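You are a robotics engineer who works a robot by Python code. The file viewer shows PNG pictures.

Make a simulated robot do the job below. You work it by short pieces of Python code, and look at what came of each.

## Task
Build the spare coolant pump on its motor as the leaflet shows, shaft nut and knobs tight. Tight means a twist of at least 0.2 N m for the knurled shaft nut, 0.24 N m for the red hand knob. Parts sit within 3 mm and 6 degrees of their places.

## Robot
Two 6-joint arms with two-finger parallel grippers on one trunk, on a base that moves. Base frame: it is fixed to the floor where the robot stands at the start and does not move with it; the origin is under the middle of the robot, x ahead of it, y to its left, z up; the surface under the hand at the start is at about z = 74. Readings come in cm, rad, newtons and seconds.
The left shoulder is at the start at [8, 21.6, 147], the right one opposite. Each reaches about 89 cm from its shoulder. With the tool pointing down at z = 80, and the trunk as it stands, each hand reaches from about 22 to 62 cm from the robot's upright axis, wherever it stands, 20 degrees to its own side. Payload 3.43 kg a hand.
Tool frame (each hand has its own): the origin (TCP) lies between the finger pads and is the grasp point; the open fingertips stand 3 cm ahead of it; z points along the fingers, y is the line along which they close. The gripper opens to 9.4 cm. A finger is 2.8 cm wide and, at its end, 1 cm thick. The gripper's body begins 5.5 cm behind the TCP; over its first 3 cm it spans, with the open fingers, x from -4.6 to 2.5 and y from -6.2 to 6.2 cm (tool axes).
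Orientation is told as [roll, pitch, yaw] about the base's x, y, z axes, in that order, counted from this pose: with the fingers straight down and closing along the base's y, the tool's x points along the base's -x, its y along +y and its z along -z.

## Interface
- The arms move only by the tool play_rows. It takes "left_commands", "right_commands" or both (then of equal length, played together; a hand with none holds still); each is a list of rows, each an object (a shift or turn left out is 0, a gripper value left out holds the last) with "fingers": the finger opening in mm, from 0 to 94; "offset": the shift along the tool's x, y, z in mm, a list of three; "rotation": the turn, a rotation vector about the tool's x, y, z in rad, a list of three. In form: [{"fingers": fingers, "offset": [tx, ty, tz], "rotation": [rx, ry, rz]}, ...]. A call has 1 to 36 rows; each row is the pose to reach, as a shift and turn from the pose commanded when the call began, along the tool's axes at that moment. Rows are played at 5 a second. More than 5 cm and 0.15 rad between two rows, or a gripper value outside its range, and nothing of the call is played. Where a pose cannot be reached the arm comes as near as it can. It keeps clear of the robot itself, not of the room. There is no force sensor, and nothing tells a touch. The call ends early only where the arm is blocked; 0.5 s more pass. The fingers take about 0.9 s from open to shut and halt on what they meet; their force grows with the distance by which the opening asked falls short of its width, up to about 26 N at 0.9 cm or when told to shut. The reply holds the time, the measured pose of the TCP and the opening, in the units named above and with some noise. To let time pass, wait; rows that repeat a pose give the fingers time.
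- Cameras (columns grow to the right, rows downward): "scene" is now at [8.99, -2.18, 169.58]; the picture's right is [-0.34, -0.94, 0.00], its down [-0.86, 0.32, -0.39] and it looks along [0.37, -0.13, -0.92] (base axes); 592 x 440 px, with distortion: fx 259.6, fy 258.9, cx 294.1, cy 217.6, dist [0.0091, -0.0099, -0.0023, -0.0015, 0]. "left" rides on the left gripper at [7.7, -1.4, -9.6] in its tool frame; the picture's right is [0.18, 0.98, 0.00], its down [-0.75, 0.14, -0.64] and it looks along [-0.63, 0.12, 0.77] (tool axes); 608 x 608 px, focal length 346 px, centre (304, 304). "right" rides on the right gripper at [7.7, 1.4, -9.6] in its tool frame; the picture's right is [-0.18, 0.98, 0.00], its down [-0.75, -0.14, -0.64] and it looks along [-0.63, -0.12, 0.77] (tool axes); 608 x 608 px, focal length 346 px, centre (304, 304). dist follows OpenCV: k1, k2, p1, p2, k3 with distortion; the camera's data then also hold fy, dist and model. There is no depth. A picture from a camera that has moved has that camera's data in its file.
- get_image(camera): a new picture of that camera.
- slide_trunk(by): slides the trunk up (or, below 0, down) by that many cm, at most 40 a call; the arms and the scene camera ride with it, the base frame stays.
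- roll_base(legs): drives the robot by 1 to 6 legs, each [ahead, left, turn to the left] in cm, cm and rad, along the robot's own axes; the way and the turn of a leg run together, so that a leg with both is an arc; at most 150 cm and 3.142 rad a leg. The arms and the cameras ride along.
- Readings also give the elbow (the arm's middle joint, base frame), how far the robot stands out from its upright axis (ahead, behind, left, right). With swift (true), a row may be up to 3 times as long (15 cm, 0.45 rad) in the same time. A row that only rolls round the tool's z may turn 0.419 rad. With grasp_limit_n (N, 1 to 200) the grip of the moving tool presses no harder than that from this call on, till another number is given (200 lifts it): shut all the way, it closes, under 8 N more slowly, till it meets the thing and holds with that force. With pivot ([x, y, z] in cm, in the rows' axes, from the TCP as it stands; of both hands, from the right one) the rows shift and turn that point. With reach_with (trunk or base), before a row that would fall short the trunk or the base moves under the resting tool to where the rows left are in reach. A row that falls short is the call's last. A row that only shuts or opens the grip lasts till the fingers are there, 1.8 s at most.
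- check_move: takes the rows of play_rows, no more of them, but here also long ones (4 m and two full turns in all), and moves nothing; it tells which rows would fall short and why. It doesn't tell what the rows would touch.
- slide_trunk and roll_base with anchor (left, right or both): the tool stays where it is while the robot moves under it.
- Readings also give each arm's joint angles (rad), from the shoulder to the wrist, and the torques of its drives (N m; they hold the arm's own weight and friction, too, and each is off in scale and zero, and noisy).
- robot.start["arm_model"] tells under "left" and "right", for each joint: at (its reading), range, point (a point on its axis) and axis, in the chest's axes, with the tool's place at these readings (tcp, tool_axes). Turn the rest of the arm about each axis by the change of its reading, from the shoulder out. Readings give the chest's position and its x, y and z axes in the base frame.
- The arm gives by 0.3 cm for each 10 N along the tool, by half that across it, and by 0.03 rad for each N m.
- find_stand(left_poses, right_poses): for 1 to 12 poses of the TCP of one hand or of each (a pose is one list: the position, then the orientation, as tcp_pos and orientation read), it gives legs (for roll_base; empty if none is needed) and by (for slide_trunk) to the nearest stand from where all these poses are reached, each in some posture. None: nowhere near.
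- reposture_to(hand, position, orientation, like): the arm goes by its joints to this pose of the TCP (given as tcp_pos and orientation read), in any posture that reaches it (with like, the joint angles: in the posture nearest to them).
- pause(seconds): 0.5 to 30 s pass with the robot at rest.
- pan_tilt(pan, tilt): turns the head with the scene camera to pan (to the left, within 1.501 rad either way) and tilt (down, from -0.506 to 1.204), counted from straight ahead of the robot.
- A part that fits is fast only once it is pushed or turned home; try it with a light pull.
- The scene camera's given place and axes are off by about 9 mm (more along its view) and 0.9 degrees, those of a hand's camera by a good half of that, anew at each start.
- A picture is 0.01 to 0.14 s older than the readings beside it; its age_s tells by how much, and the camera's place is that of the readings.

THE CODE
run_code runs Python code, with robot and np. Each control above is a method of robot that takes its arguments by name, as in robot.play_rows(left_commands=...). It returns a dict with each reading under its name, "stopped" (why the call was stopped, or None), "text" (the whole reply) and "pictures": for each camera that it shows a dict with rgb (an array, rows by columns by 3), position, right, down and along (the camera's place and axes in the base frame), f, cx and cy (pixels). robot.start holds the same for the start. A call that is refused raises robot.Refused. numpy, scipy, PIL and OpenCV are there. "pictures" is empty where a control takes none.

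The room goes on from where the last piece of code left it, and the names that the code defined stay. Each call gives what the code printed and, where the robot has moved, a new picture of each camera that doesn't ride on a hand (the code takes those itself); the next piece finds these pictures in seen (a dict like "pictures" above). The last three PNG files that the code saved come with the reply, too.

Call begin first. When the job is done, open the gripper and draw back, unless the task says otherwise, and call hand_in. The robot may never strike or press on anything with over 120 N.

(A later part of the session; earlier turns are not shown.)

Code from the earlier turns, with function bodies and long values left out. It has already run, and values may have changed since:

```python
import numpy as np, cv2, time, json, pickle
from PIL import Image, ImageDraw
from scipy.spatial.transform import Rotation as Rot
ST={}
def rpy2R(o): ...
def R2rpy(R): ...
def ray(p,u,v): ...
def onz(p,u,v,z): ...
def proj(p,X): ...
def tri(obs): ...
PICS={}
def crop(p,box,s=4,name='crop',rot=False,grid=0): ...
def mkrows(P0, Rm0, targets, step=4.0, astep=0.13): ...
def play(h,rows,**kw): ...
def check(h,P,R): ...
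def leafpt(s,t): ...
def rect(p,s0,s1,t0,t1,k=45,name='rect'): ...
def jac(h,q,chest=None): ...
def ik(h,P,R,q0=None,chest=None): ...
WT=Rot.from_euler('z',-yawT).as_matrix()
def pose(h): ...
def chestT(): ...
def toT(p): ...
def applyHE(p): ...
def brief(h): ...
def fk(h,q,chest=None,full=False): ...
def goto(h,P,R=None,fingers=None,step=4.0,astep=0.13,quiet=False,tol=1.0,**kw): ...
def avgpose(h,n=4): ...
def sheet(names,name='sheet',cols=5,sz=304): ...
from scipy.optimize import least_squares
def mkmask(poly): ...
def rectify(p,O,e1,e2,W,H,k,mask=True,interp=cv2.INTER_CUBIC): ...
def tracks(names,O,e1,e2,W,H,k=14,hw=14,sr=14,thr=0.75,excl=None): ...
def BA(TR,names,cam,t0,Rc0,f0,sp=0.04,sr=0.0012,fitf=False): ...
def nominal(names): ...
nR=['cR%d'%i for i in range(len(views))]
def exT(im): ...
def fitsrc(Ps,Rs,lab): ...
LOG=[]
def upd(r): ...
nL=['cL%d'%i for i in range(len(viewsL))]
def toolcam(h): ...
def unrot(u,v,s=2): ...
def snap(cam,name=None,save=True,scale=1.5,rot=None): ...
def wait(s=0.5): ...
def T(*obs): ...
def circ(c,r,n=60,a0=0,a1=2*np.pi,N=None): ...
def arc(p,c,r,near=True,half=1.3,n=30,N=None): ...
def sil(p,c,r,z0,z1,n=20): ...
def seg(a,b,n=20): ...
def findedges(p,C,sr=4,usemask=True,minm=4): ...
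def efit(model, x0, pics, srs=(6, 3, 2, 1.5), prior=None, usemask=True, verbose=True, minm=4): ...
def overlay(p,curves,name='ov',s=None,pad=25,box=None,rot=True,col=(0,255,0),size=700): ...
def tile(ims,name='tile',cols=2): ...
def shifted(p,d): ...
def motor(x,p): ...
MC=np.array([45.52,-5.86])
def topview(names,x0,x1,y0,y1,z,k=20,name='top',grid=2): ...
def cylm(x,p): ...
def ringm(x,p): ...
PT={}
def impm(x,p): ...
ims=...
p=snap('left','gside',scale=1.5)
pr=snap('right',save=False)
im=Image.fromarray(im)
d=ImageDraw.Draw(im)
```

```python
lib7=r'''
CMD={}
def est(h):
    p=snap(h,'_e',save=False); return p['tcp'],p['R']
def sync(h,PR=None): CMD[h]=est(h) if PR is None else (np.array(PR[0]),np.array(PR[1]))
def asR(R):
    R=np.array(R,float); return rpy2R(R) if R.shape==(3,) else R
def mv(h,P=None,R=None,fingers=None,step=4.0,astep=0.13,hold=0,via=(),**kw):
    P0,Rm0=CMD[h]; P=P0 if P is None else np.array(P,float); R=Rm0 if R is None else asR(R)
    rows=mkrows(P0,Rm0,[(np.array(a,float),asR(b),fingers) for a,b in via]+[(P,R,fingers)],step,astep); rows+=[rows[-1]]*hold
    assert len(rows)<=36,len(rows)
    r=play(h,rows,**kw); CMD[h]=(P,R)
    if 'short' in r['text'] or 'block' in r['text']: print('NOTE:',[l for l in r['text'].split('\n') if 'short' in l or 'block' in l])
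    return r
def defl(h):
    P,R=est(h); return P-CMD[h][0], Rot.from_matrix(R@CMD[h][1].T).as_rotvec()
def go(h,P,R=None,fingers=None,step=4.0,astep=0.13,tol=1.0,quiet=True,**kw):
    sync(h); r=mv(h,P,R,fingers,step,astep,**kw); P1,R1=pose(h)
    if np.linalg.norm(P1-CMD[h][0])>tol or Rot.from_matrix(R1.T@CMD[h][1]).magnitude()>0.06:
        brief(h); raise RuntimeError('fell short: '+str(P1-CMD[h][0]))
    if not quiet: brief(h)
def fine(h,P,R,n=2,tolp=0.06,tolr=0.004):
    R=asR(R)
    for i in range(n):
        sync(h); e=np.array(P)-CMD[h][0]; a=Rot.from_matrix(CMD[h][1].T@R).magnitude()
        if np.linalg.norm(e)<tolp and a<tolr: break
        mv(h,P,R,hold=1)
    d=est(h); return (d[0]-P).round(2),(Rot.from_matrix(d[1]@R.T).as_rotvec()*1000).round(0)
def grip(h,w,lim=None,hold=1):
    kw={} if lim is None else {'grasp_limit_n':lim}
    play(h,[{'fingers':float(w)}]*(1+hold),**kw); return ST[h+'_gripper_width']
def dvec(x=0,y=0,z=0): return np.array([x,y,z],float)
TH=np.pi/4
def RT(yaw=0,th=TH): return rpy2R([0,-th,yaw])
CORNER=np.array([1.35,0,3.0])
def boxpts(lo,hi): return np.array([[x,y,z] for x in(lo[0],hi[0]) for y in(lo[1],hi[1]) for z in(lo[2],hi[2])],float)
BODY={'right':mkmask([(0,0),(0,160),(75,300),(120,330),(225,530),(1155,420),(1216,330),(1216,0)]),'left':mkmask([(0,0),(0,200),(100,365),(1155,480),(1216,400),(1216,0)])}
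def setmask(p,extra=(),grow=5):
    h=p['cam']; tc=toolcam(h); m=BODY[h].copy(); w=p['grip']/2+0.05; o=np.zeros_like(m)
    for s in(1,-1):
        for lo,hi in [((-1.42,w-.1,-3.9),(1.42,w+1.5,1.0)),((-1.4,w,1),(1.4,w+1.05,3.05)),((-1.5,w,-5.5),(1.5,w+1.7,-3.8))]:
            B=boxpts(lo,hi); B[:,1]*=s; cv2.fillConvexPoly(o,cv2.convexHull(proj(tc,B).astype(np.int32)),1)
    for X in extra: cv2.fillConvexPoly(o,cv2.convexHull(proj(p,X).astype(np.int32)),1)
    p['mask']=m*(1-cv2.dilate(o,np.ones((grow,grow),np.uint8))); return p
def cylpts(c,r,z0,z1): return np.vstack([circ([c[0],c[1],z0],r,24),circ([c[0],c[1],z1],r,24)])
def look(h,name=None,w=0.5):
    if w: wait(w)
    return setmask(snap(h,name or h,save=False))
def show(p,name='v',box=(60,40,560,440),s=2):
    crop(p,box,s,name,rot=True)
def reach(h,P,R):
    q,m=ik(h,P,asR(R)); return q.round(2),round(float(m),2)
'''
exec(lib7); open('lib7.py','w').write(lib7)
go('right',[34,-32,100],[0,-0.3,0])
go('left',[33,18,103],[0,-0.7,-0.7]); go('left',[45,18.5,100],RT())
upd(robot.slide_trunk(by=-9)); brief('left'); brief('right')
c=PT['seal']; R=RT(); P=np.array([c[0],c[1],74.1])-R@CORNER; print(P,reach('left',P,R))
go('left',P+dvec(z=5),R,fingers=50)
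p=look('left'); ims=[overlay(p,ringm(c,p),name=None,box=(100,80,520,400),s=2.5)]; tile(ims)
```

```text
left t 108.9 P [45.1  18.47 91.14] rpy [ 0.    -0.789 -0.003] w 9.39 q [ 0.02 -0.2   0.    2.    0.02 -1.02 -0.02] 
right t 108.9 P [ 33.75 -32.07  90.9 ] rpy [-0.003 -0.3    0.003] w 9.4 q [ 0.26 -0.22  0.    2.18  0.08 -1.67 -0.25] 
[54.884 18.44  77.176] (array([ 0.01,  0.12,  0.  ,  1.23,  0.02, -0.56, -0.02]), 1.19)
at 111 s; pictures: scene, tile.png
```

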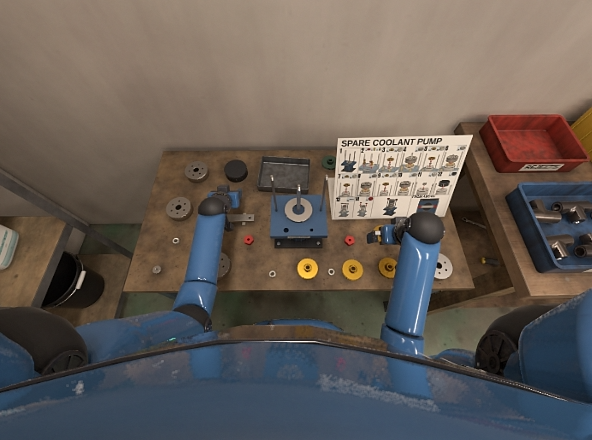

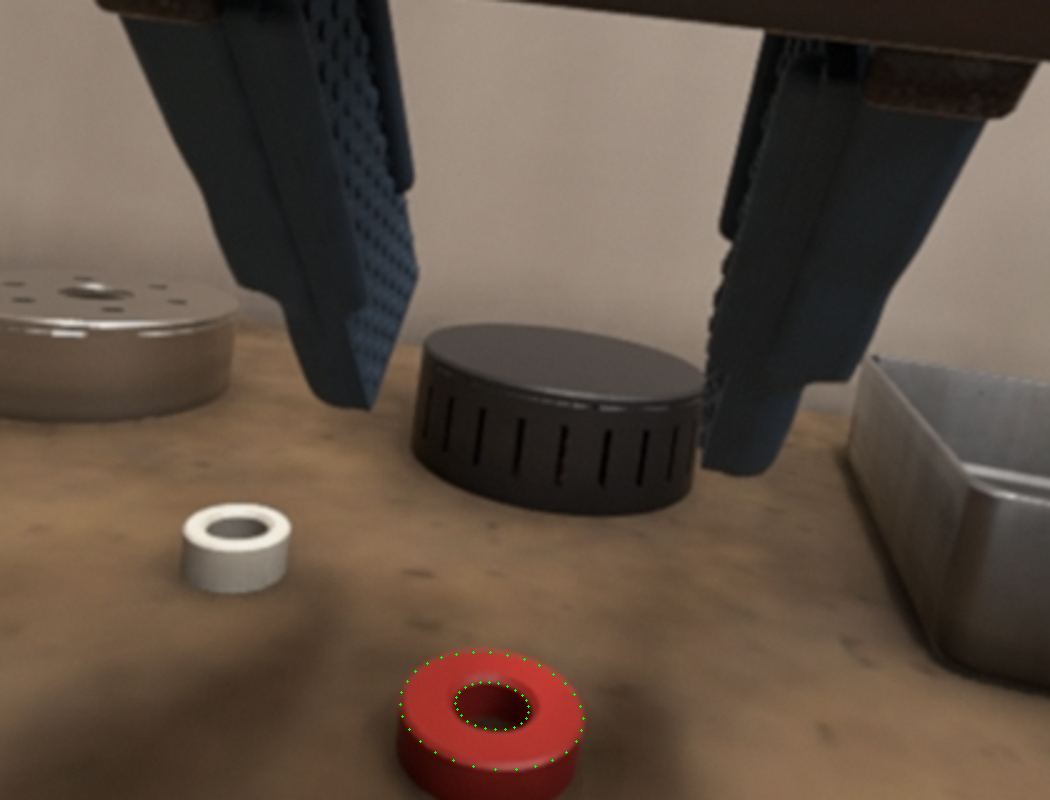

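```python
def ringfix(r,ri,h):
    def m(x,p):
        c=np.array([x[0],x[1],x[2]]); return [arc(p,c+[0,0,h-0.05],r,False,1.5),arc(p,c+[0,0,0.05],r,True,1.5)]+sil(p,c,r,c[2]+.15,c[2]+h-.15,5)
    return m
def sealm(x,p):
    c=np.array([x[0],x[1],74.]); return ringfix(x[2],0,x[3])(c,p)
x=efit(sealm,[56.05,18.44,1.5,.8],[p]+nL,srs=(3,2,1.5))
x1=efit(ringfix(x[2],0,x[3]),[x[0],x[1],74],[p],srs=(3,2,1.5))
P=np.array([x[0],x[1],74.12])-R@CORNER
go('left',P+dvec(z=1),R,step=2); print(fine('left',P+dvec(z=.6),R)); sync('left'); mv('left',P,R,step=.5); print(defl('left'))
p=look('left'); x1=efit(ringfix(x[2],0,x[3]),[x[0],x[1],74],[p],srs=(4,2,1.5)); print('corner',p['tcp']+p['R']@CORNER)
tile([overlay(p,ringfix(x[2],0,x[3])(x1,p)+[np.array([p['tcp']+p['R']@[1.35,s*p['grip']/2,3] for s in(1,-1)])],name=None,size=1000)])
```

```text
fit [56.054 18.439  1.421  0.822] n 698 med 0.1
fit [55.899 18.421 74.084] n 68 med 0.08
(array([-0.12,  0.06, -0.06]), array([ 2., -4.,  6.]))
(array([ 0.222, -0.076,  0.05 ]), array([ 0.   ,  0.006, -0.002]))
fit [56.299 18.506 74.02 ] n 18 med 0.3
corner [56.229 18.349 74.169]
at 114 s; pictures: scene, tile.png
```

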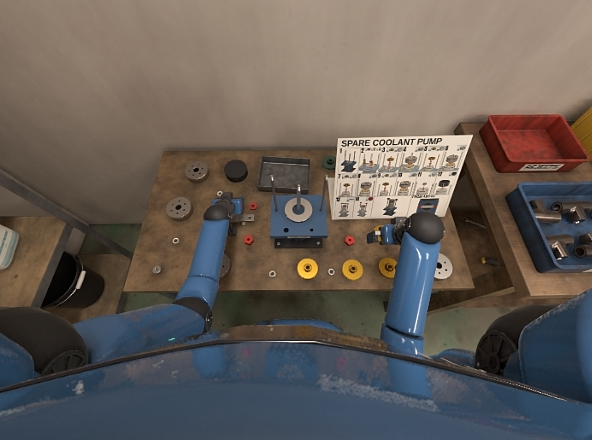

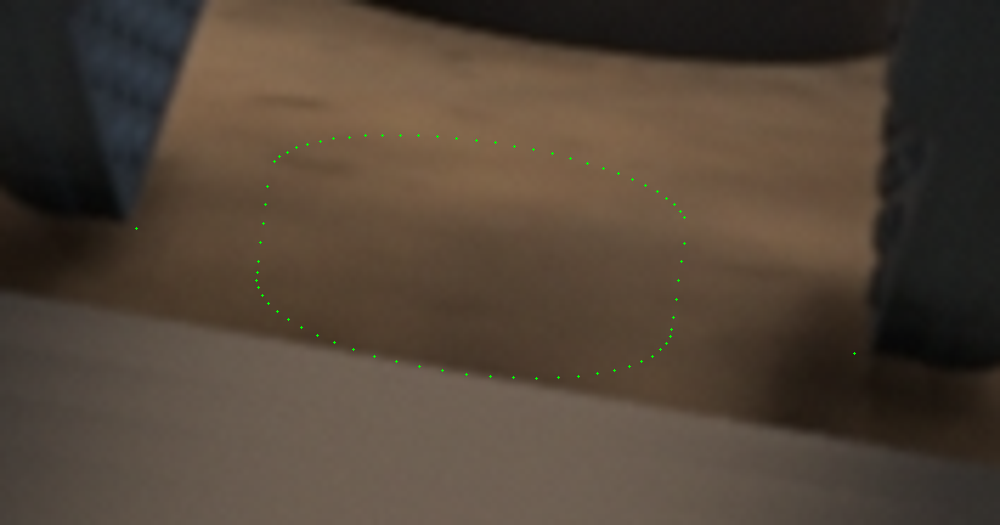

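```python
snap('left','full',scale=2); s=snap('scene',save=False); crop(s,(150,150,330,290),6,'sc'); brief('left')
```

```text
left t 114.0 P [55.1  18.36 77.21] rpy [-0.    -0.779 -0.004] w 4.96 q [ 0.01  0.12  0.    1.23  0.02 -0.57 -0.03]
at 114 s; pictures: full.png, sc.png
```

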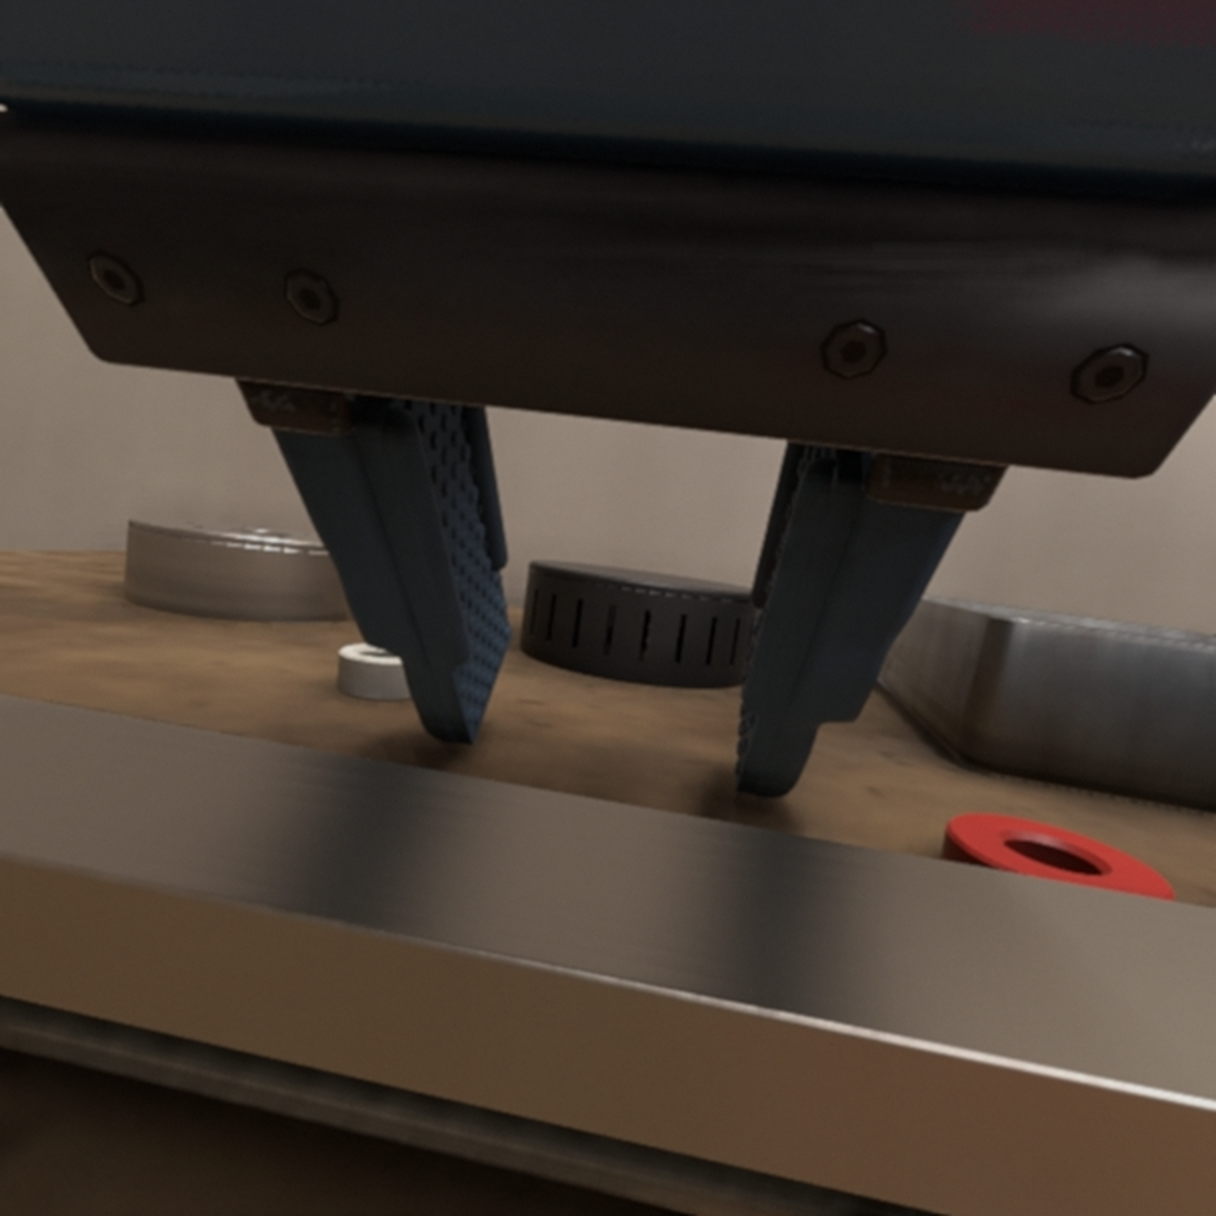

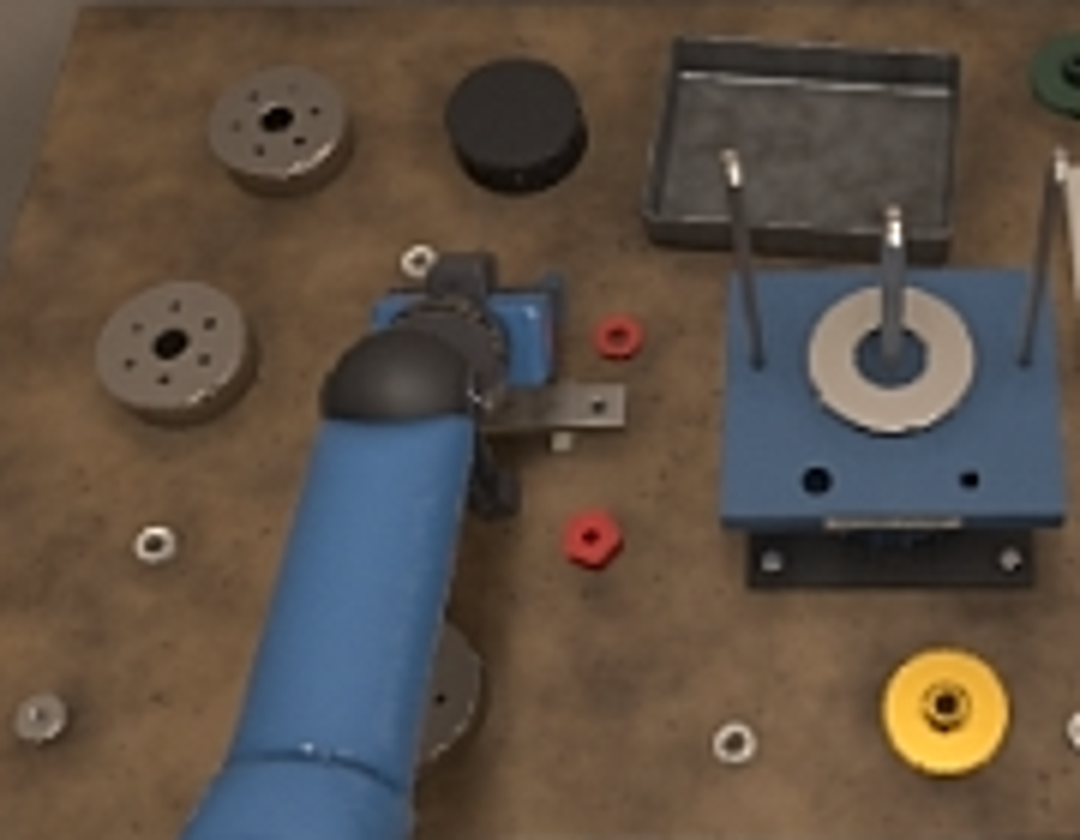

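```python
for L in LOG[-32:]:
    print(L['time'],(WT@np.array(L['left_tcp_pos'])).round(2),L['left_orientation'],L['left_gripper_width'],L['left_joint angles'],L['left_joint torques'],L['chest position'][2])
print(onz(PICS['full'],*unrot(1055,855),74.8))
```

```text
97.8 [ 32.02  17.84 103.11] [0.008, -0.702, -0.896] 9.39 [0.401, -0.38, 0.0, 2.285, 0.611, -1.539, -1.007] [-0.09, 1.95, -0.65, 7.23, 0.68, 0.24, 0.02] 147.02
99.5 [ 30.07   4.11 108.12] [-0.008, -0.905, -1.629] 9.39 [0.08, -0.227, 0.0, 2.234, 0.939, -1.803, -1.19] [-0.06, 2.77, -0.31, 6.71, 1.06, 0.03, -0.1] 146.95
100.0 [ 30.08   4.09 108.08] [-0.008, -0.903, -1.629] 9.39 [0.079, -0.225, 0.0, 2.232, 0.937, -1.803, -1.19] [0.03, 2.81, -0.6, 7.18, 0.94, 0.11, -0.04] 146.95
101.6 [ 30.06   4.11 108.08] [-0.008, -0.903, -1.629] 9.39 [0.079, -0.225, 0.0, 2.232, 0.937, -1.803, -1.19] [-0.06, 3.15, -0.45, 6.78, 0.97, 0.11, -0.05] 146.95
102.1 [ 30.06   4.11 108.09] [-0.008, -0.903, -1.629] 9.39 [0.079, -0.225, 0.0, 2.232, 0.937, -1.803, -1.19] [0.1, 3.23, -0.57, 6.8, 1.01, 0.15, -0.09] 146.95
102.1 [ 30.06   4.11 108.09] [-0.008, -0.903, -1.629] 9.39 [0.079, -0.225, 0.0, 2.232, 0.937, -1.803, -1.19] [0.1, 3.23, -0.57, 6.8, 1.01, 0.15, -0.09] 146.95
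102.1 [ 30.06   4.11 108.09] [-0.008, -0.903, -1.629] 9.39 [0.079, -0.225, 0.0, 2.232, 0.937, -1.803, -1.19] [0.1, 3.23, -0.57, 6.8, 1.01, 0.15, -0.09] 146.95
102.1 [ 30.06   4.11 108.09] [-0.008, -0.903, -1.629] 9.39 [0.079, -0.225, 0.0, 2.232, 0.937, -1.803, -1.19] [0.1, 3.23, -0.57, 6.8, 1.01, 0.15, -0.09] 146.95
103.7 [ 30.07   4.1  108.08] [-0.008, -0.903, -1.629] 9.39 [0.079, -0.225, 0.0, 2.232, 0.937, -1.803, -1.19] [-0.27, 3.39, -0.49, 6.97, 1.02, 0.12, -0.04] 146.95
103.7 [ 30.07   4.1  108.08] [-0.008, -0.903, -1.629] 9.39 [0.079, -0.225, 0.0, 2.232, 0.937, -1.803, -1.19] [-0.27, 3.39, -0.49, 6.97, 1.02, 0.12, -0.04] 146.95
105.5 [ 33.12  17.79 102.9 ] [-0.001, -0.697, -0.886] 9.39 [0.38, -0.346, 0.0, 2.253, 0.604, -1.539, -0.984] [-0.65, 1.48, -0.54, 6.99, 0.64, 0.28, 0.0] 146.97
105.5 [ 33.12  17.79 102.9 ] [-0.001, -0.697, -0.886] 9.39 [0.38, -0.346, 0.0, 2.253, 0.604, -1.539, -0.984] [-0.65, 1.48, -0.54, 6.99, 0.64, 0.28, 0.0] 146.97
107.3 [ 45.13  18.58 100.07] [0.0, -0.789, -0.192] 9.39 [0.019, -0.195, 0.0, 2.004, 0.017, -1.019, -0.023] [-0.56, 5.18, -0.19, 8.43, 0.06, 0.57, -0.06] 146.97
108.9 [45.1  18.47 91.14] [0.0, -0.789, -0.193] 9.39 [0.019, -0.195, 0.0, 2.004, 0.017, -1.019, -0.024] [0.04, 4.58, -0.58, 7.86, 0.13, 0.71, -0.07] 137.91
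108.9 [45.1  18.47 91.14] [0.0, -0.789, -0.193] 9.39 [0.019, -0.195, 0.0, 2.004, 0.017, -1.019, -0.024] [0.04, 4.58, -0.58, 7.86, 0.13, 0.71, -0.07] 137.91
110.3 [54.82 18.43 82.2 ] [0.0, -0.789, -0.193] 4.96 [0.012, 0.079, 0.0, 1.433, 0.016, -0.724, -0.021] [-0.07, 8.88, -0.29, 7.9, 0.15, 0.47, -0.06] 137.91
110.8 [54.84 18.43 82.16] [0.0, -0.788, -0.193] 4.96 [0.012, 0.079, 0.0, 1.435, 0.016, -0.724, -0.021] [0.15, 9.4, -0.39, 7.84, 0.14, 0.65, -0.03] 137.91
110.8 [54.84 18.43 82.16] [0.0, -0.788, -0.193] 4.96 [0.012, 0.079, 0.0, 1.435, 0.016, -0.724, -0.021] [0.15, 9.4, -0.39, 7.84, 0.14, 0.65, -0.03] 137.91
110.8 [54.84 18.43 82.16] [0.0, -0.788, -0.193] 4.96 [0.012, 0.079, 0.0, 1.435, 0.016, -0.724, -0.021] [0.15, 9.4, -0.39, 7.84, 0.14, 0.65, -0.03] 137.91
111.7 [54.75 18.39 78.14] [0.001, -0.779, -0.191] 4.96 [0.012, 0.108, 0.0, 1.272, 0.017, -0.602, -0.024] [0.05, 9.21, -0.02, 7.84, 0.05, 0.48, -0.01] 137.91
111.7 [54.75 18.39 78.14] [0.001, -0.779, -0.191] 4.96 [0.012, 0.108, 0.0, 1.272, 0.017, -0.602, -0.024] [0.05, 9.21, -0.02, 7.84, 0.05, 0.48, -0.01] 137.91
112.3 [54.92 18.52 77.88] [0.001, -0.789, -0.194] 4.96 [0.016, 0.112, 0.0, 1.253, 0.021, -0.578, -0.03] [-0.41, 9.26, -0.1, 7.75, 0.07, 0.69, 0.05] 137.91
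112.3 [54.92 18.52 77.88] [0.001, -0.789, -0.194] 4.96 [0.016, 0.112, 0.0, 1.253, 0.021, -0.578, -0.03] [-0.41, 9.26, -0.1, 7.75, 0.07, 0.69, 0.05] 137.91
112.8 [54.72 18.46 77.75] [0.002, -0.79, -0.184] 4.96 [0.01, 0.108, 0.0, 1.257, 0.005, -0.576, -0.009] [-0.27, 9.73, -0.35, 7.83, 0.04, 0.73, 0.0] 137.91
112.8 [54.72 18.46 77.75] [0.002, -0.79, -0.184] 4.96 [0.01, 0.108, 0.0, 1.257, 0.005, -0.576, -0.009] [-0.27, 9.73, -0.35, 7.83, 0.04, 0.73, 0.0] 137.91
112.8 [54.72 18.46 77.75] [0.002, -0.79, -0.184] 4.96 [0.01, 0.108, 0.0, 1.257, 0.005, -0.576, -0.009] [-0.27, 9.73, -0.35, 7.83, 0.04, 0.73, 0.0] 137.91
113.5 [55.13 18.36 77.2 ] [0.0, -0.779, -0.192] 4.96 [0.012, 0.124, 0.0, 1.223, 0.019, -0.569, -0.026] [-0.43, 10.17, -0.3, 7.85, 0.0, 0.65, 0.02] 137.91
113.5 [55.13 18.36 77.2 ] [0.0, -0.779, -0.192] 4.96 [0.012, 0.124, 0.0, 1.223, 0.019, -0.569, -0.026] [-0.43, 10.17, -0.3, 7.85, 0.0, 0.65, 0.02] 137.91
114.0 [55.1  18.36 77.21] [0.0, -0.779, -0.194] 4.96 [0.012, 0.124, 0.0, 1.225, 0.017, -0.569, -0.026] [-0.34, 9.67, -0.29, 7.74, 0.13, 0.6, 0.0] 137.91
114.0 [55.1  18.36 77.21] [0.0, -0.779, -0.194] 4.96 [0.012, 0.124, 0.0, 1.225, 0.017, -0.569, -0.026] [-0.34, 9.67, -0.29, 7.74, 0.13, 0.6, 0.0] 137.91
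114.0 [55.1  18.36 77.21] [0.0, -0.779, -0.194] 4.96 [0.012, 0.124, 0.0, 1.225, 0.017, -0.569, -0.026] [-0.34, 9.67, -0.29, 7.74, 0.13, 0.6, 0.0] 137.91
114.0 [55.1  18.36 77.21] [0.0, -0.779, -0.194] 4.96 [0.012, 0.124, 0.0, 1.225, 0.017, -0.569, -0.026] [-0.34, 9.67, -0.29, 7.74, 0.13, 0.6, 0.0] 137.91
[53.986 11.313 74.8  ]
at 114 s; pictures: none, as the robot has not moved
```

```python
go('left',P+dvec(z=6),R,step=2)
go('left',[51,19,90],RT(0,0.3),fingers=94); p1=look('left','a1')
go('left',[52,16,86],RT(-0.5,0.2)); p2=look('left','a2')
topview(['a1','a2'],44,66,4,30,74.8,k=30)
x=efit(sealm,[54,11.3,1.42,.8],[p1,p2],srs=(8,4,2,1.5)); xs=efit(ringm,PT['spA'],[p1,p2],srs=(4,2,1.5))
```

```text
fit [54.482 11.06   1.492  0.045] n 140 med 0.33
fit [64.923 26.397 68.831  1.383  0.798] n 108 med 0.15
at 119 s; pictures: scene, top.png
```

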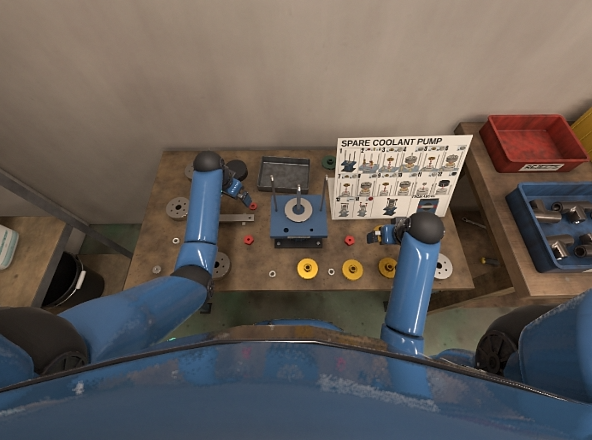

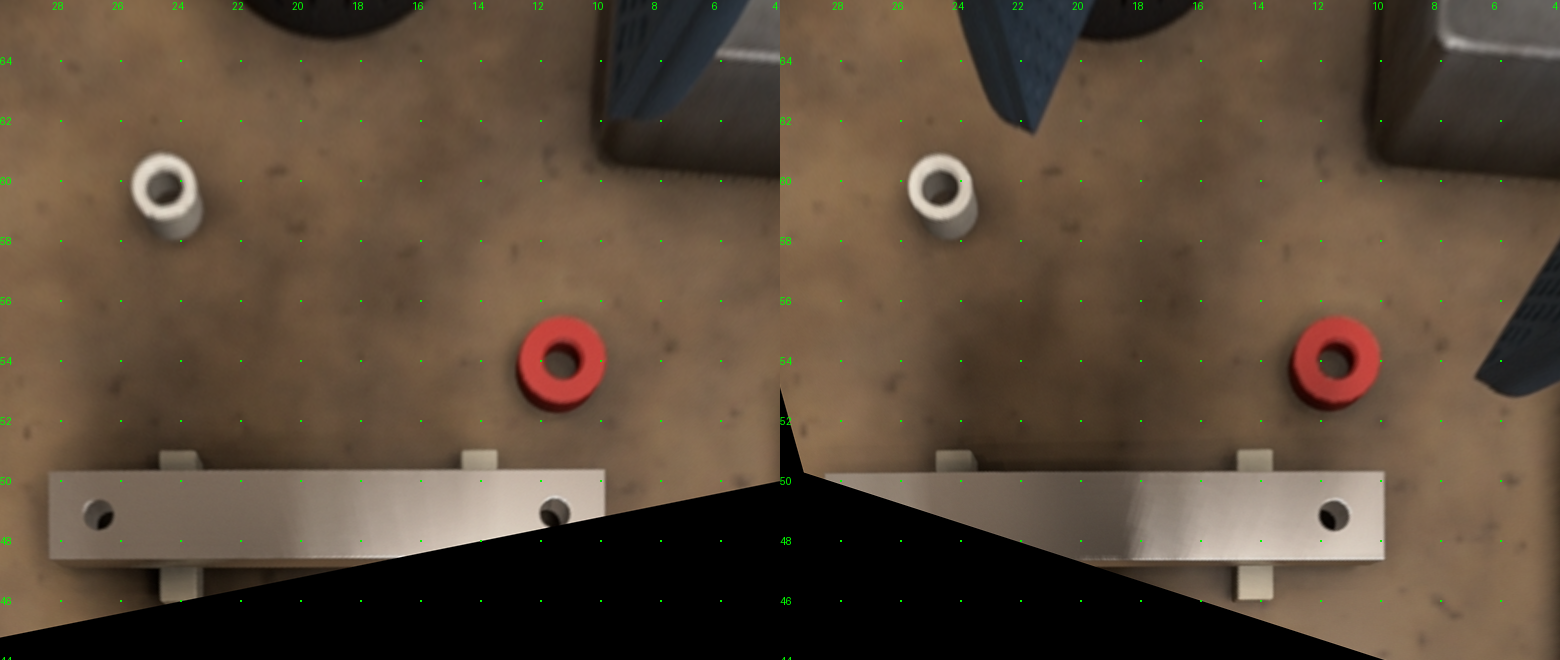

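```python
R=RT(-0.5); P=np.array([54.05,11.3,74.12])-R@CORNER
go('left',P+dvec(z=6),R,fingers=55); wait()
B=CMD['left'][0].copy(); 
def rep(lab):
    p=look('left'); F=fk('left',ST['left_joint angles'])
    print(lab,'cmd',(CMD['left'][0]-B).round(2),'est',(p['tcp']-B).round(2),'fk',(F[0]-B).round(2),(Rot.from_matrix(p['R']@R.T).as_rotvec()*1000).round(0),ST['left_joint angles'])
rep('start')
for d in [(0,0,0),(0,0,0),(.05,0,0),(.1,0,0),(.15,0,0),(.2,0,0),(.3,0,0),(.2,0,0),(.1,0,0),(0,0,0),(0,.1,0),(0,.2,0),(0,.1,0),(0,0,0),(0,0,-.5),(0,0,-1),(0,0,-1.5),(0,0,0)]:
    mv('left',B+d,R); rep('')
```

```text
start cmd [0. 0. 0.] est [-0.06 -0.    0.01] fk [ 0.07 -0.08  0.12] [-0. -0. -5.] [0.023, 0.075, 0.0, 1.478, 0.473, -0.897, -0.7]
 cmd [0. 0. 0.] est [-0.06 -0.    0.01] fk [ 0.06 -0.08  0.12] [-0. -0. -5.] [0.023, 0.075, 0.0, 1.478, 0.473, -0.897, -0.7]
 cmd [0. 0. 0.] est [-0.06 -0.    0.01] fk [ 0.06 -0.08  0.12] [-0. -0. -5.] [0.023, 0.075, 0.0, 1.478, 0.473, -0.897, -0.7]
 cmd [0.05 0.   0.  ] est [ 0.01 -0.16  0.09] fk [ 0.06 -0.14  0.08] [-1.  0. -5.] [0.021, 0.075, 0.0, 1.477, 0.471, -0.895, -0.698]
 cmd [0.1 0.  0. ] est [ 0.2  -0.17 -0.03] fk [ 0.18 -0.14  0.03] [-1.  1. -6.] [0.021, 0.079, 0.0, 1.471, 0.471, -0.894, -0.698]
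 cmd [0.15 0.   0.  ] est [ 0.2  -0.17 -0.03] fk [ 0.19 -0.14  0.03] [-1.  1. -6.] [0.021, 0.079, 0.0, 1.471, 0.471, -0.894, -0.698]
 cmd [0.2 0.  0. ] est [ 0.25 -0.08  0.08] fk [ 0.2  -0.14  0.03] [-0.  1. -6.] [0.021, 0.08, 0.0, 1.47, 0.471, -0.895, -0.698]
 cmd [0.3 0.  0. ] est [ 0.32 -0.15  0.05] fk [ 0.32 -0.13 -0.02] [ 1.  1. -6.] [0.021, 0.084, 0.0, 1.464, 0.471, -0.894, -0.698]
 cmd [0.2 0.  0. ] est [ 0.24 -0.09  0.04] fk [ 0.29 -0.13  0.05] [-0.  0. -4.] [0.021, 0.082, 0.0, 1.468, 0.471, -0.894, -0.698]
 cmd [0.1 0.  0. ] est [ 0.19 -0.16 -0.02] fk [ 0.25 -0.15  0.07] [ 1.  0. -5.] [0.021, 0.08, 0.0, 1.47, 0.473, -0.892, -0.698]
 cmd [0. 0. 0.] est [ 0.04 -0.09  0.13] fk [ 0.05 -0.16  0.1 ] [ 0.  0. -6.] [0.021, 0.075, 0.0, 1.478, 0.471, -0.897, -0.696]
 cmd [0.  0.1 0. ] est [0.09 0.04 0.08] fk [ 0.15 -0.08  0.18] [-0.  1. -6.] [0.023, 0.077, 0.0, 1.477, 0.473, -0.897, -0.7]
 cmd [0.  0.2 0. ] est [0.13 0.13 0.05] fk [0.14 0.05 0.1 ] [-0. -0. -5.] [0.026, 0.077, 0.0, 1.475, 0.475, -0.897, -0.703]
 cmd [0.  0.1 0. ] est [ 0.   -0.02  0.03] fk [ 0.08 -0.07  0.09] [ 0.  0. -7.] [0.023, 0.075, 0.0, 1.477, 0.473, -0.895, -0.7]
 cmd [0. 0. 0.] est [ 0.06 -0.08  0.08] fk [ 0.07 -0.25  0.12] [ 1. -0. -5.] [0.019, 0.075, 0.0, 1.478, 0.471, -0.895, -0.696]
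 cmd [ 0.   0.  -0.5] est [ 0.05 -0.14 -0.42] fk [ 0.05 -0.23 -0.42] [-0.  0. -5.] [0.019, 0.077, 0.0, 1.459, 0.476, -0.881, -0.705]
 cmd [ 0.  0. -1.] est [-0.03 -0.16 -0.85] fk [ 0.06 -0.25 -0.9 ] [ 0. -1. -5.] [0.019, 0.08, 0.0, 1.44, 0.483, -0.867, -0.716]
 cmd [ 0.   0.  -1.5] est [ 0.09 -0.04 -1.52] fk [ 0.12 -0.16 -1.46] [-0. -0. -6.] [0.021, 0.084, 0.0, 1.417, 0.492, -0.85, -0.73]
 cmd [0. 0. 0.] est [-0.01 -0.08  0.15] fk [ 0.13 -0.14  0.1 ] [ 0.  0. -5.] [0.021, 0.077, 0.0, 1.475, 0.471, -0.895, -0.698]
at 138 s; pictures: scene
```

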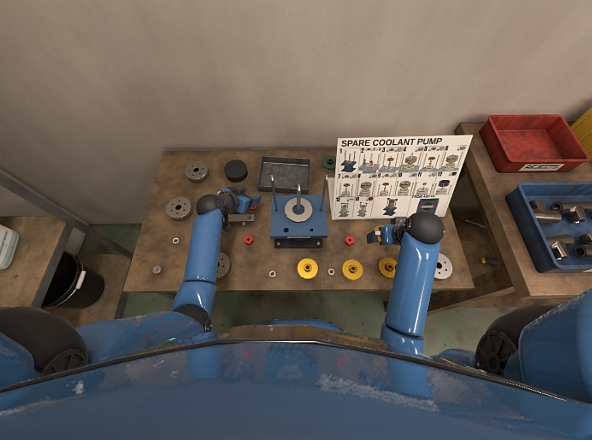

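```python
lib8=r'''
def go(h,P,R=None,fingers=None,step=4.0,astep=0.13,tol=1.0,quiet=True,w=0.5,resync=True,**kw):
    if resync: sync(h)
    r=mv(h,P,R,fingers,step,astep,hold=1,**kw)
    if w: wait(w)
    P1,R1=pose(h)
    if np.linalg.norm(P1-CMD[h][0])>tol or Rot.from_matrix(R1.T@CMD[h][1]).magnitude()>0.06:
        brief(h); raise RuntimeError('fell short: '+str(P1-CMD[h][0]))
    if not quiet: brief(h)
def fine(h,P,R,n=2,tolp=0.08,tolr=0.004):
    R=asR(R)
    for i in range(n):
        sync(h); e=np.array(P)-CMD[h][0]; a=Rot.from_matrix(CMD[h][1].T@R).magnitude()
        if np.linalg.norm(e)<tolp and a<tolr: break
        mv(h,P,R); wait()
    d=est(h); return (d[0]-P).round(2),(Rot.from_matrix(d[1]@R.T).as_rotvec()*1000).round(0)
def ringfix(r,h):
    def m(x,p):
        c=np.array([x[0],x[1],x[2]]); return [arc(p,c+[0,0,h-0.03],r,False,1.5),arc(p,c+[0,0,0.03],r,True,1.5)]+sil(p,c,r,c[2]+.15,c[2]+h-.15,6)
    return m
def tips(p): return np.array([p['tcp']+p['R']@[a,s*p['grip']/2,3] for s in(1,-1) for a in(1.35,-1.35)])
'''
exec(lib8); open('lib8.py','w').write(lib8)
mS=ringfix(1.42,.82)
x=efit(mS,[54.03,11.3,74],['a1','a2'],srs=(4,2,1.5),prior=[1,1,.02])
P=np.array([x[0],x[1],74.12])-R@CORNER; ims=[]
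for dz in (4,2.5,1.2):
    mv('left',P+dvec(z=dz),R,step=1); p=look('left'); x1=efit(mS,x,[p],srs=(4,2,1.5),prior=[.2,.2,.05]); ims.append(overlay(p,mS(x1,p)+[tips(p)],name=None,size=600)); print('corner',p['tcp']+p['R']@CORNER)
tile(ims,cols=3)
```

```text
fit [54.421 11.101 73.371] n 143 med 0.51
fit [54.364 11.085 73.231] n 36 med 0.49
corner [54.597 10.902 78.188]
fit [54.519 11.095 73.335] n 33 med 0.41
corner [54.475 11.001 76.731]
fit [54.137 11.295 73.458] n 23 med 0.38
corner [54.405 10.972 75.35 ]
at 142 s; pictures: scene, tile.png
```

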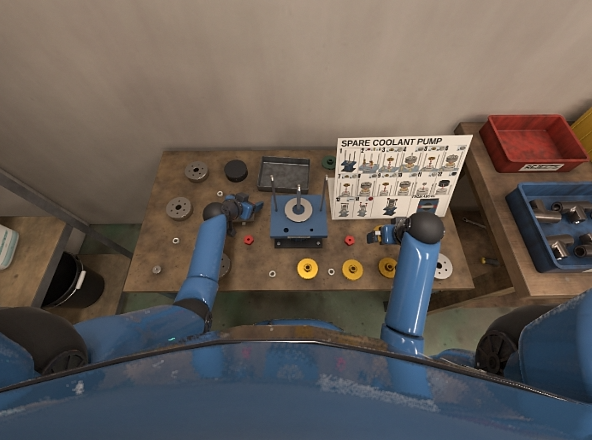

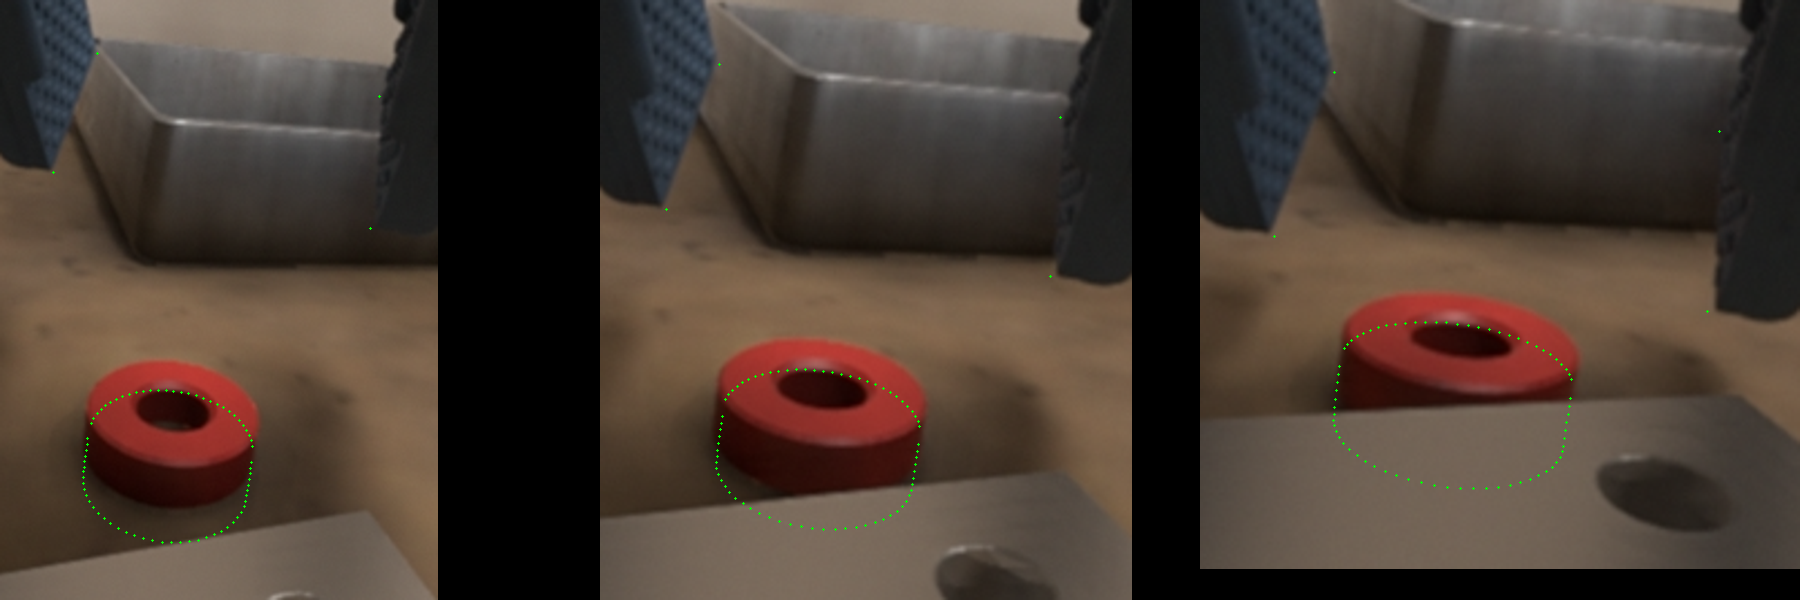

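```python
lib9=r'''
def efit(model,x0,pics,srs=(6,3,2,1.5),prior=None,usemask=True,verbose=True,minm=4,xp=None):
    x=np.array(x0,float); xp=x.copy() if xp is None else np.array(xp,float); pics=[PICS[n] if isinstance(n,str) else n for n in pics]
    def cur(x,p):
        o=model(x,p); return o if isinstance(o,tuple) else (p,o)
    for sr in srs:
        E=[]
        for p in pics:
            q,Cs=cur(x,p); E.append([findedges(q,C,sr,usemask,minm) for C in Cs])
        fs=max(0.35,sr/4)
        def raw(x):
            r=[]
            for p,Ep in zip(pics,E):
                q,Cs=cur(x,p)
                for C,(e,nr,ok) in zip(Cs,Ep): r.append((((proj(q,C)-e)*nr).sum(1))[ok])
            return np.concatenate(r)
        def res(x):
            r=raw(x); r=np.sign(r)*fs*np.sqrt(np.log1p((r/fs)**2))
            return r if prior is None else np.r_[r,(x-xp)/np.array(prior)*1.0]
        s=least_squares(res,x,x_scale='jac' if prior is None else np.minimum(prior,0.1),max_nfev=40); x=s.x
    r=raw(x); efit.n=len(r); efit.med=np.median(np.abs(r)) if len(r) else 9; efit.inl=int((np.abs(r)<.6).sum())
    if verbose: print('fit',x.round(3),'n',efit.n,'inl',efit.inl,'med',round(float(efit.med),2))
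    return x
def ringtop(r,ri,h,bottom=False):
    def m(x,p):
        c=np.array([x[0],x[1],x[2]]); t=c+[0,0,h]
        o=[arc(p,t-[0,0,.04],r,False,1.5),arc(p,t-[0,0,.04],ri,True,1.3,20)]+sil(p,c,r,c[2]+.15,c[2]+h-.15,6)
        if bottom: o.append(arc(p,c+[0,0,0.04],r,True,1.4))
        return o
    return m
'''
exec(lib9); open('lib9.py','w').write(lib9)
mS=ringtop(1.45,.64,.8)
x=efit(mS,[54.03,11.3,74],['a1','a2'],srs=(3,2,1.5),prior=[1,1,.02])
x1=efit(mS,x,[p],srs=(4,2,1.5),prior=[.2,.2,.05])
tile([overlay(q,mS(xx,q),name=None,size=550) for q,xx in((PICS['a1'],x),(PICS['a2'],x),(p,x1))],cols=3)
```

```text
fit [54.03  11.386 73.997] n 110 inl 51 med 0.67
fit [53.996 11.337 73.941] n 61 inl 43 med 0.24
at 142 s; pictures: tile.png
```

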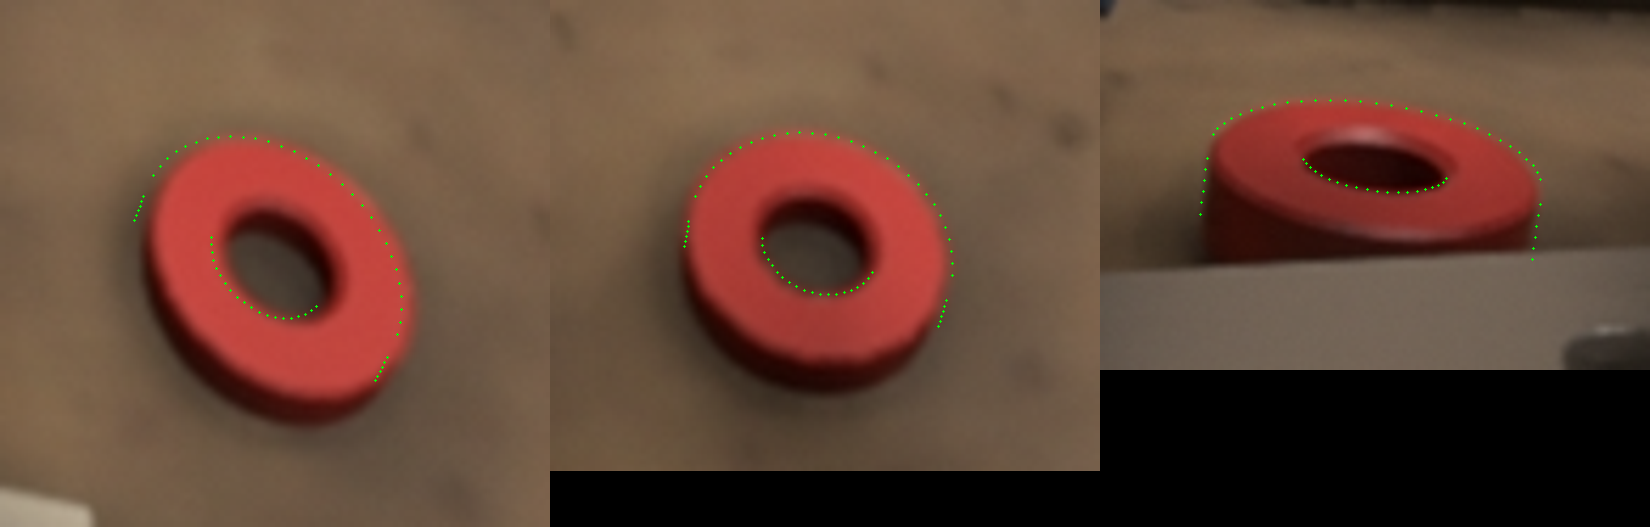

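```python
cor=p['tcp']+p['R']@CORNER
mv('left',CMD['left'][0]+[x1[0]-cor[0],x1[1]-cor[1],-0.5],step=1); p=look('left')
x1=efit(mS,x,[p],srs=(4,2,1.5),prior=[.1,.1,.05]); cor=p['tcp']+p['R']@CORNER; print(cor)
mv('left',CMD['left'][0]+[x1[0]-cor[0],x1[1]-cor[1],74.1-cor[2]],step=.5); p=look('left')
x1=efit(mS,x,[p],srs=(4,2,1.5),prior=[.1,.1,.05]); cor=p['tcp']+p['R']@CORNER; print(cor)
i1=overlay(p,mS(x1,p)+[tips(p)],name=None,size=700)
if efit.inl>15 and np.linalg.norm(cor[:2]-x1[:2])<.2:
    print(grip('left',0,lim=14)); p=look('left'); i2=overlay(p,mS(x1,p)+[tips(p)],name=None,size=700)
    mv('left',CMD['left'][0]+[0,0,4],step=1); p=look('left'); brief('left'); show(p); tile([i1,i2])
else: tile([i1])
```

```text
fit [54.059 11.342 74.001] n 58 inl 48 med 0.18
[54.002 11.326 74.883]
fit [54.101 11.332 74.07 ] n 44 inl 28 med 0.22
[54.089 11.346 74.214]
2.77
left t 148.9 P [53.08 11.9  81.26] rpy [ 0.001 -0.782 -0.505] w 2.77 q [ 0.02  0.08  0.    1.4   0.5  -0.84 -0.74]
at 149 s; pictures: scene, v.png, tile.png
```

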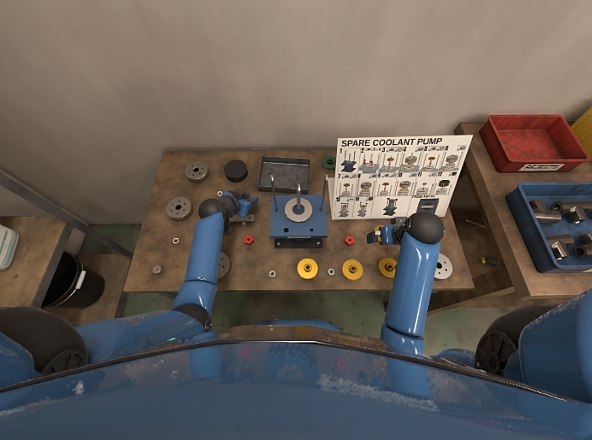

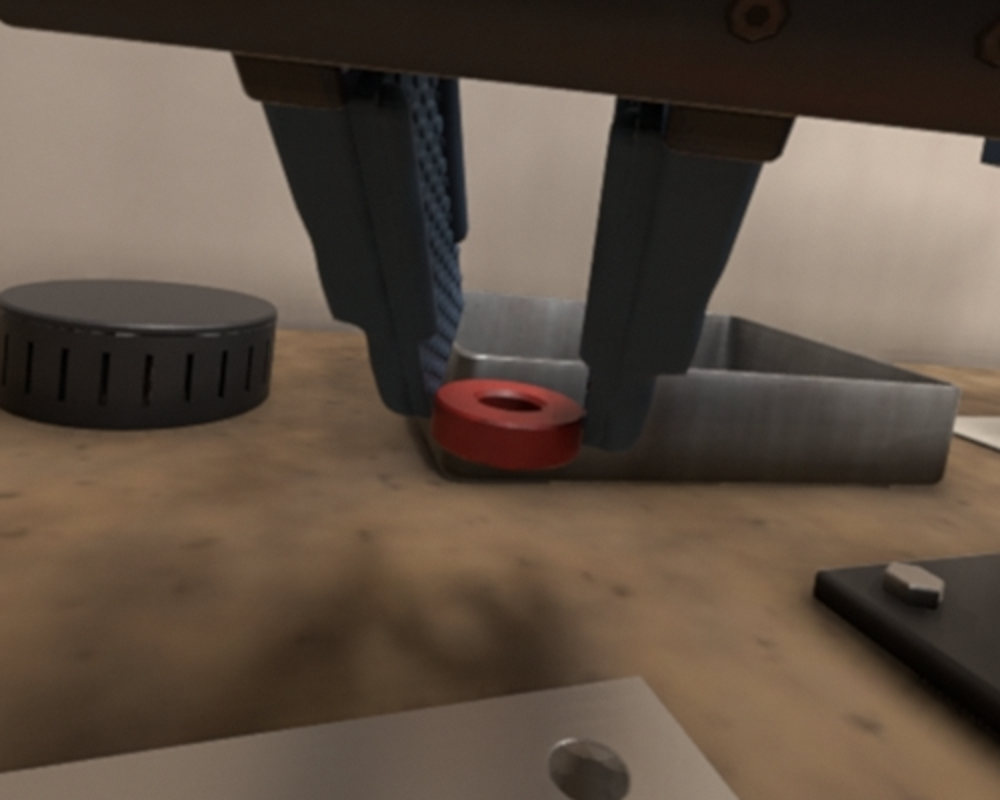

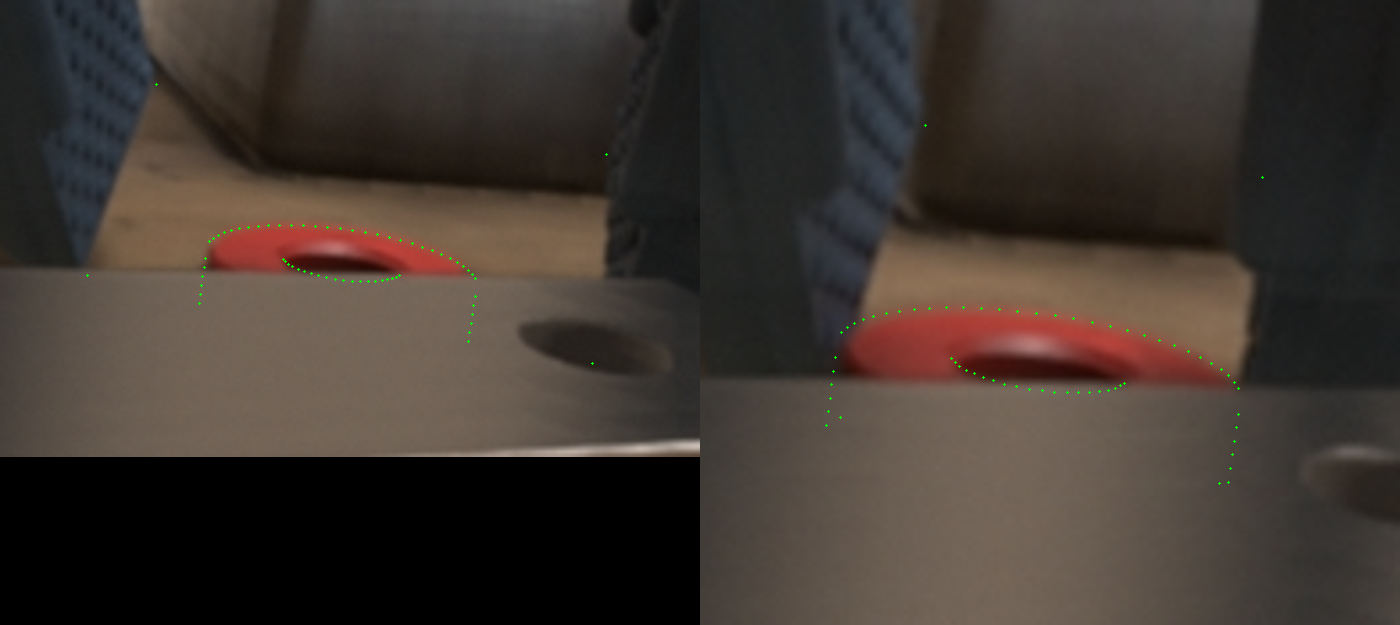

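```python
R=RT(0)
for z in (107,102,95,87.5):
    P=np.array([*MC,z])-R@CORNER; print(z,reach('left',P,R),reach('right',P,R))
for P,o in [([37.5,-24,103],[0,-0.8,1.2]),([37.5,-24,101],[0,-0.7,1.2]),([37.5,-24,96],[0,-0.7,1.2])]: print(reach('right',P,o),check('right',P,o))
```

```text
107 (array([-0.71,  0.24,  0.  ,  2.16, -0.49, -1.73,  0.46]), 0.27) (array([-0.61,  0.18,  0.  ,  2.25, -0.42, -1.73,  0.39]), 0.28)
102 (array([-0.71,  0.16,  0.  ,  2.09, -0.48, -1.59,  0.54]), 0.41) (array([-0.61,  0.09,  0.  ,  2.18, -0.42, -1.58,  0.46]), 0.39)
95 (array([-0.71,  0.07,  0.  ,  1.95, -0.49, -1.4 ,  0.64]), 0.61) (array([-0.61, -0.  ,  0.  ,  2.04, -0.43, -1.37,  0.55]), 0.53)
87.5 (array([-0.71,  0.02,  0.  ,  1.76, -0.52, -1.19,  0.76]), 0.8) (array([-0.61, -0.05,  0.  ,  1.85, -0.46, -1.15,  0.66]), 0.72)
(array([ 0.4 ,  0.02,  0.  ,  2.17,  0.91, -2.01, -1.11]), 0.0) every row is in reach
(array([ 0.35,  0.01,  0.  ,  2.16,  0.79, -2.01, -1.14]), -0.0) every row is in reach
(array([ 0.35, -0.04,  0.  ,  2.05,  0.75, -1.89, -1.26]), 0.12) every row is in reach
at 149 s; pictures: scene
```

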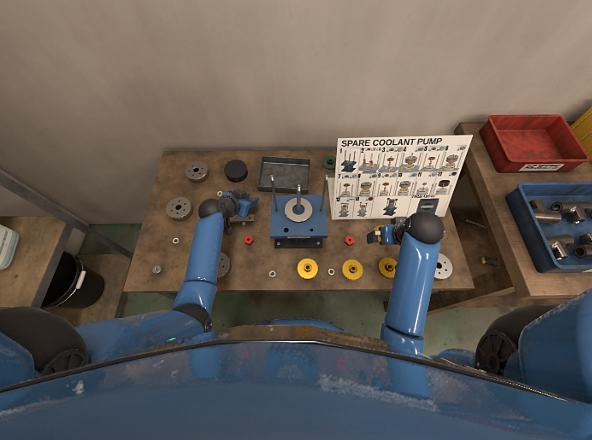

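```python
def cgo(h,C,R,**kw):
    R=asR(R); go(h,np.array(C,float)-R@CORNER,R,**kw)
cgo('left',[52,14,92],RT(-0.3),w=0); cgo('left',[38,12,103],RT(0),w=0,resync=False); cgo('left',[38,MC[1],103.5],RT(0),w=0,resync=False)
go('right',[36,-26,101],[0,-0.9,1.05])
cgo('left',[MC[0],MC[1],103],RT(0),step=2)
p=look('left'); po=look('right','obs',0); show(p,'v'); show(po,'o')
```

```text
at 159 s; pictures: scene, v.png, o.png
```

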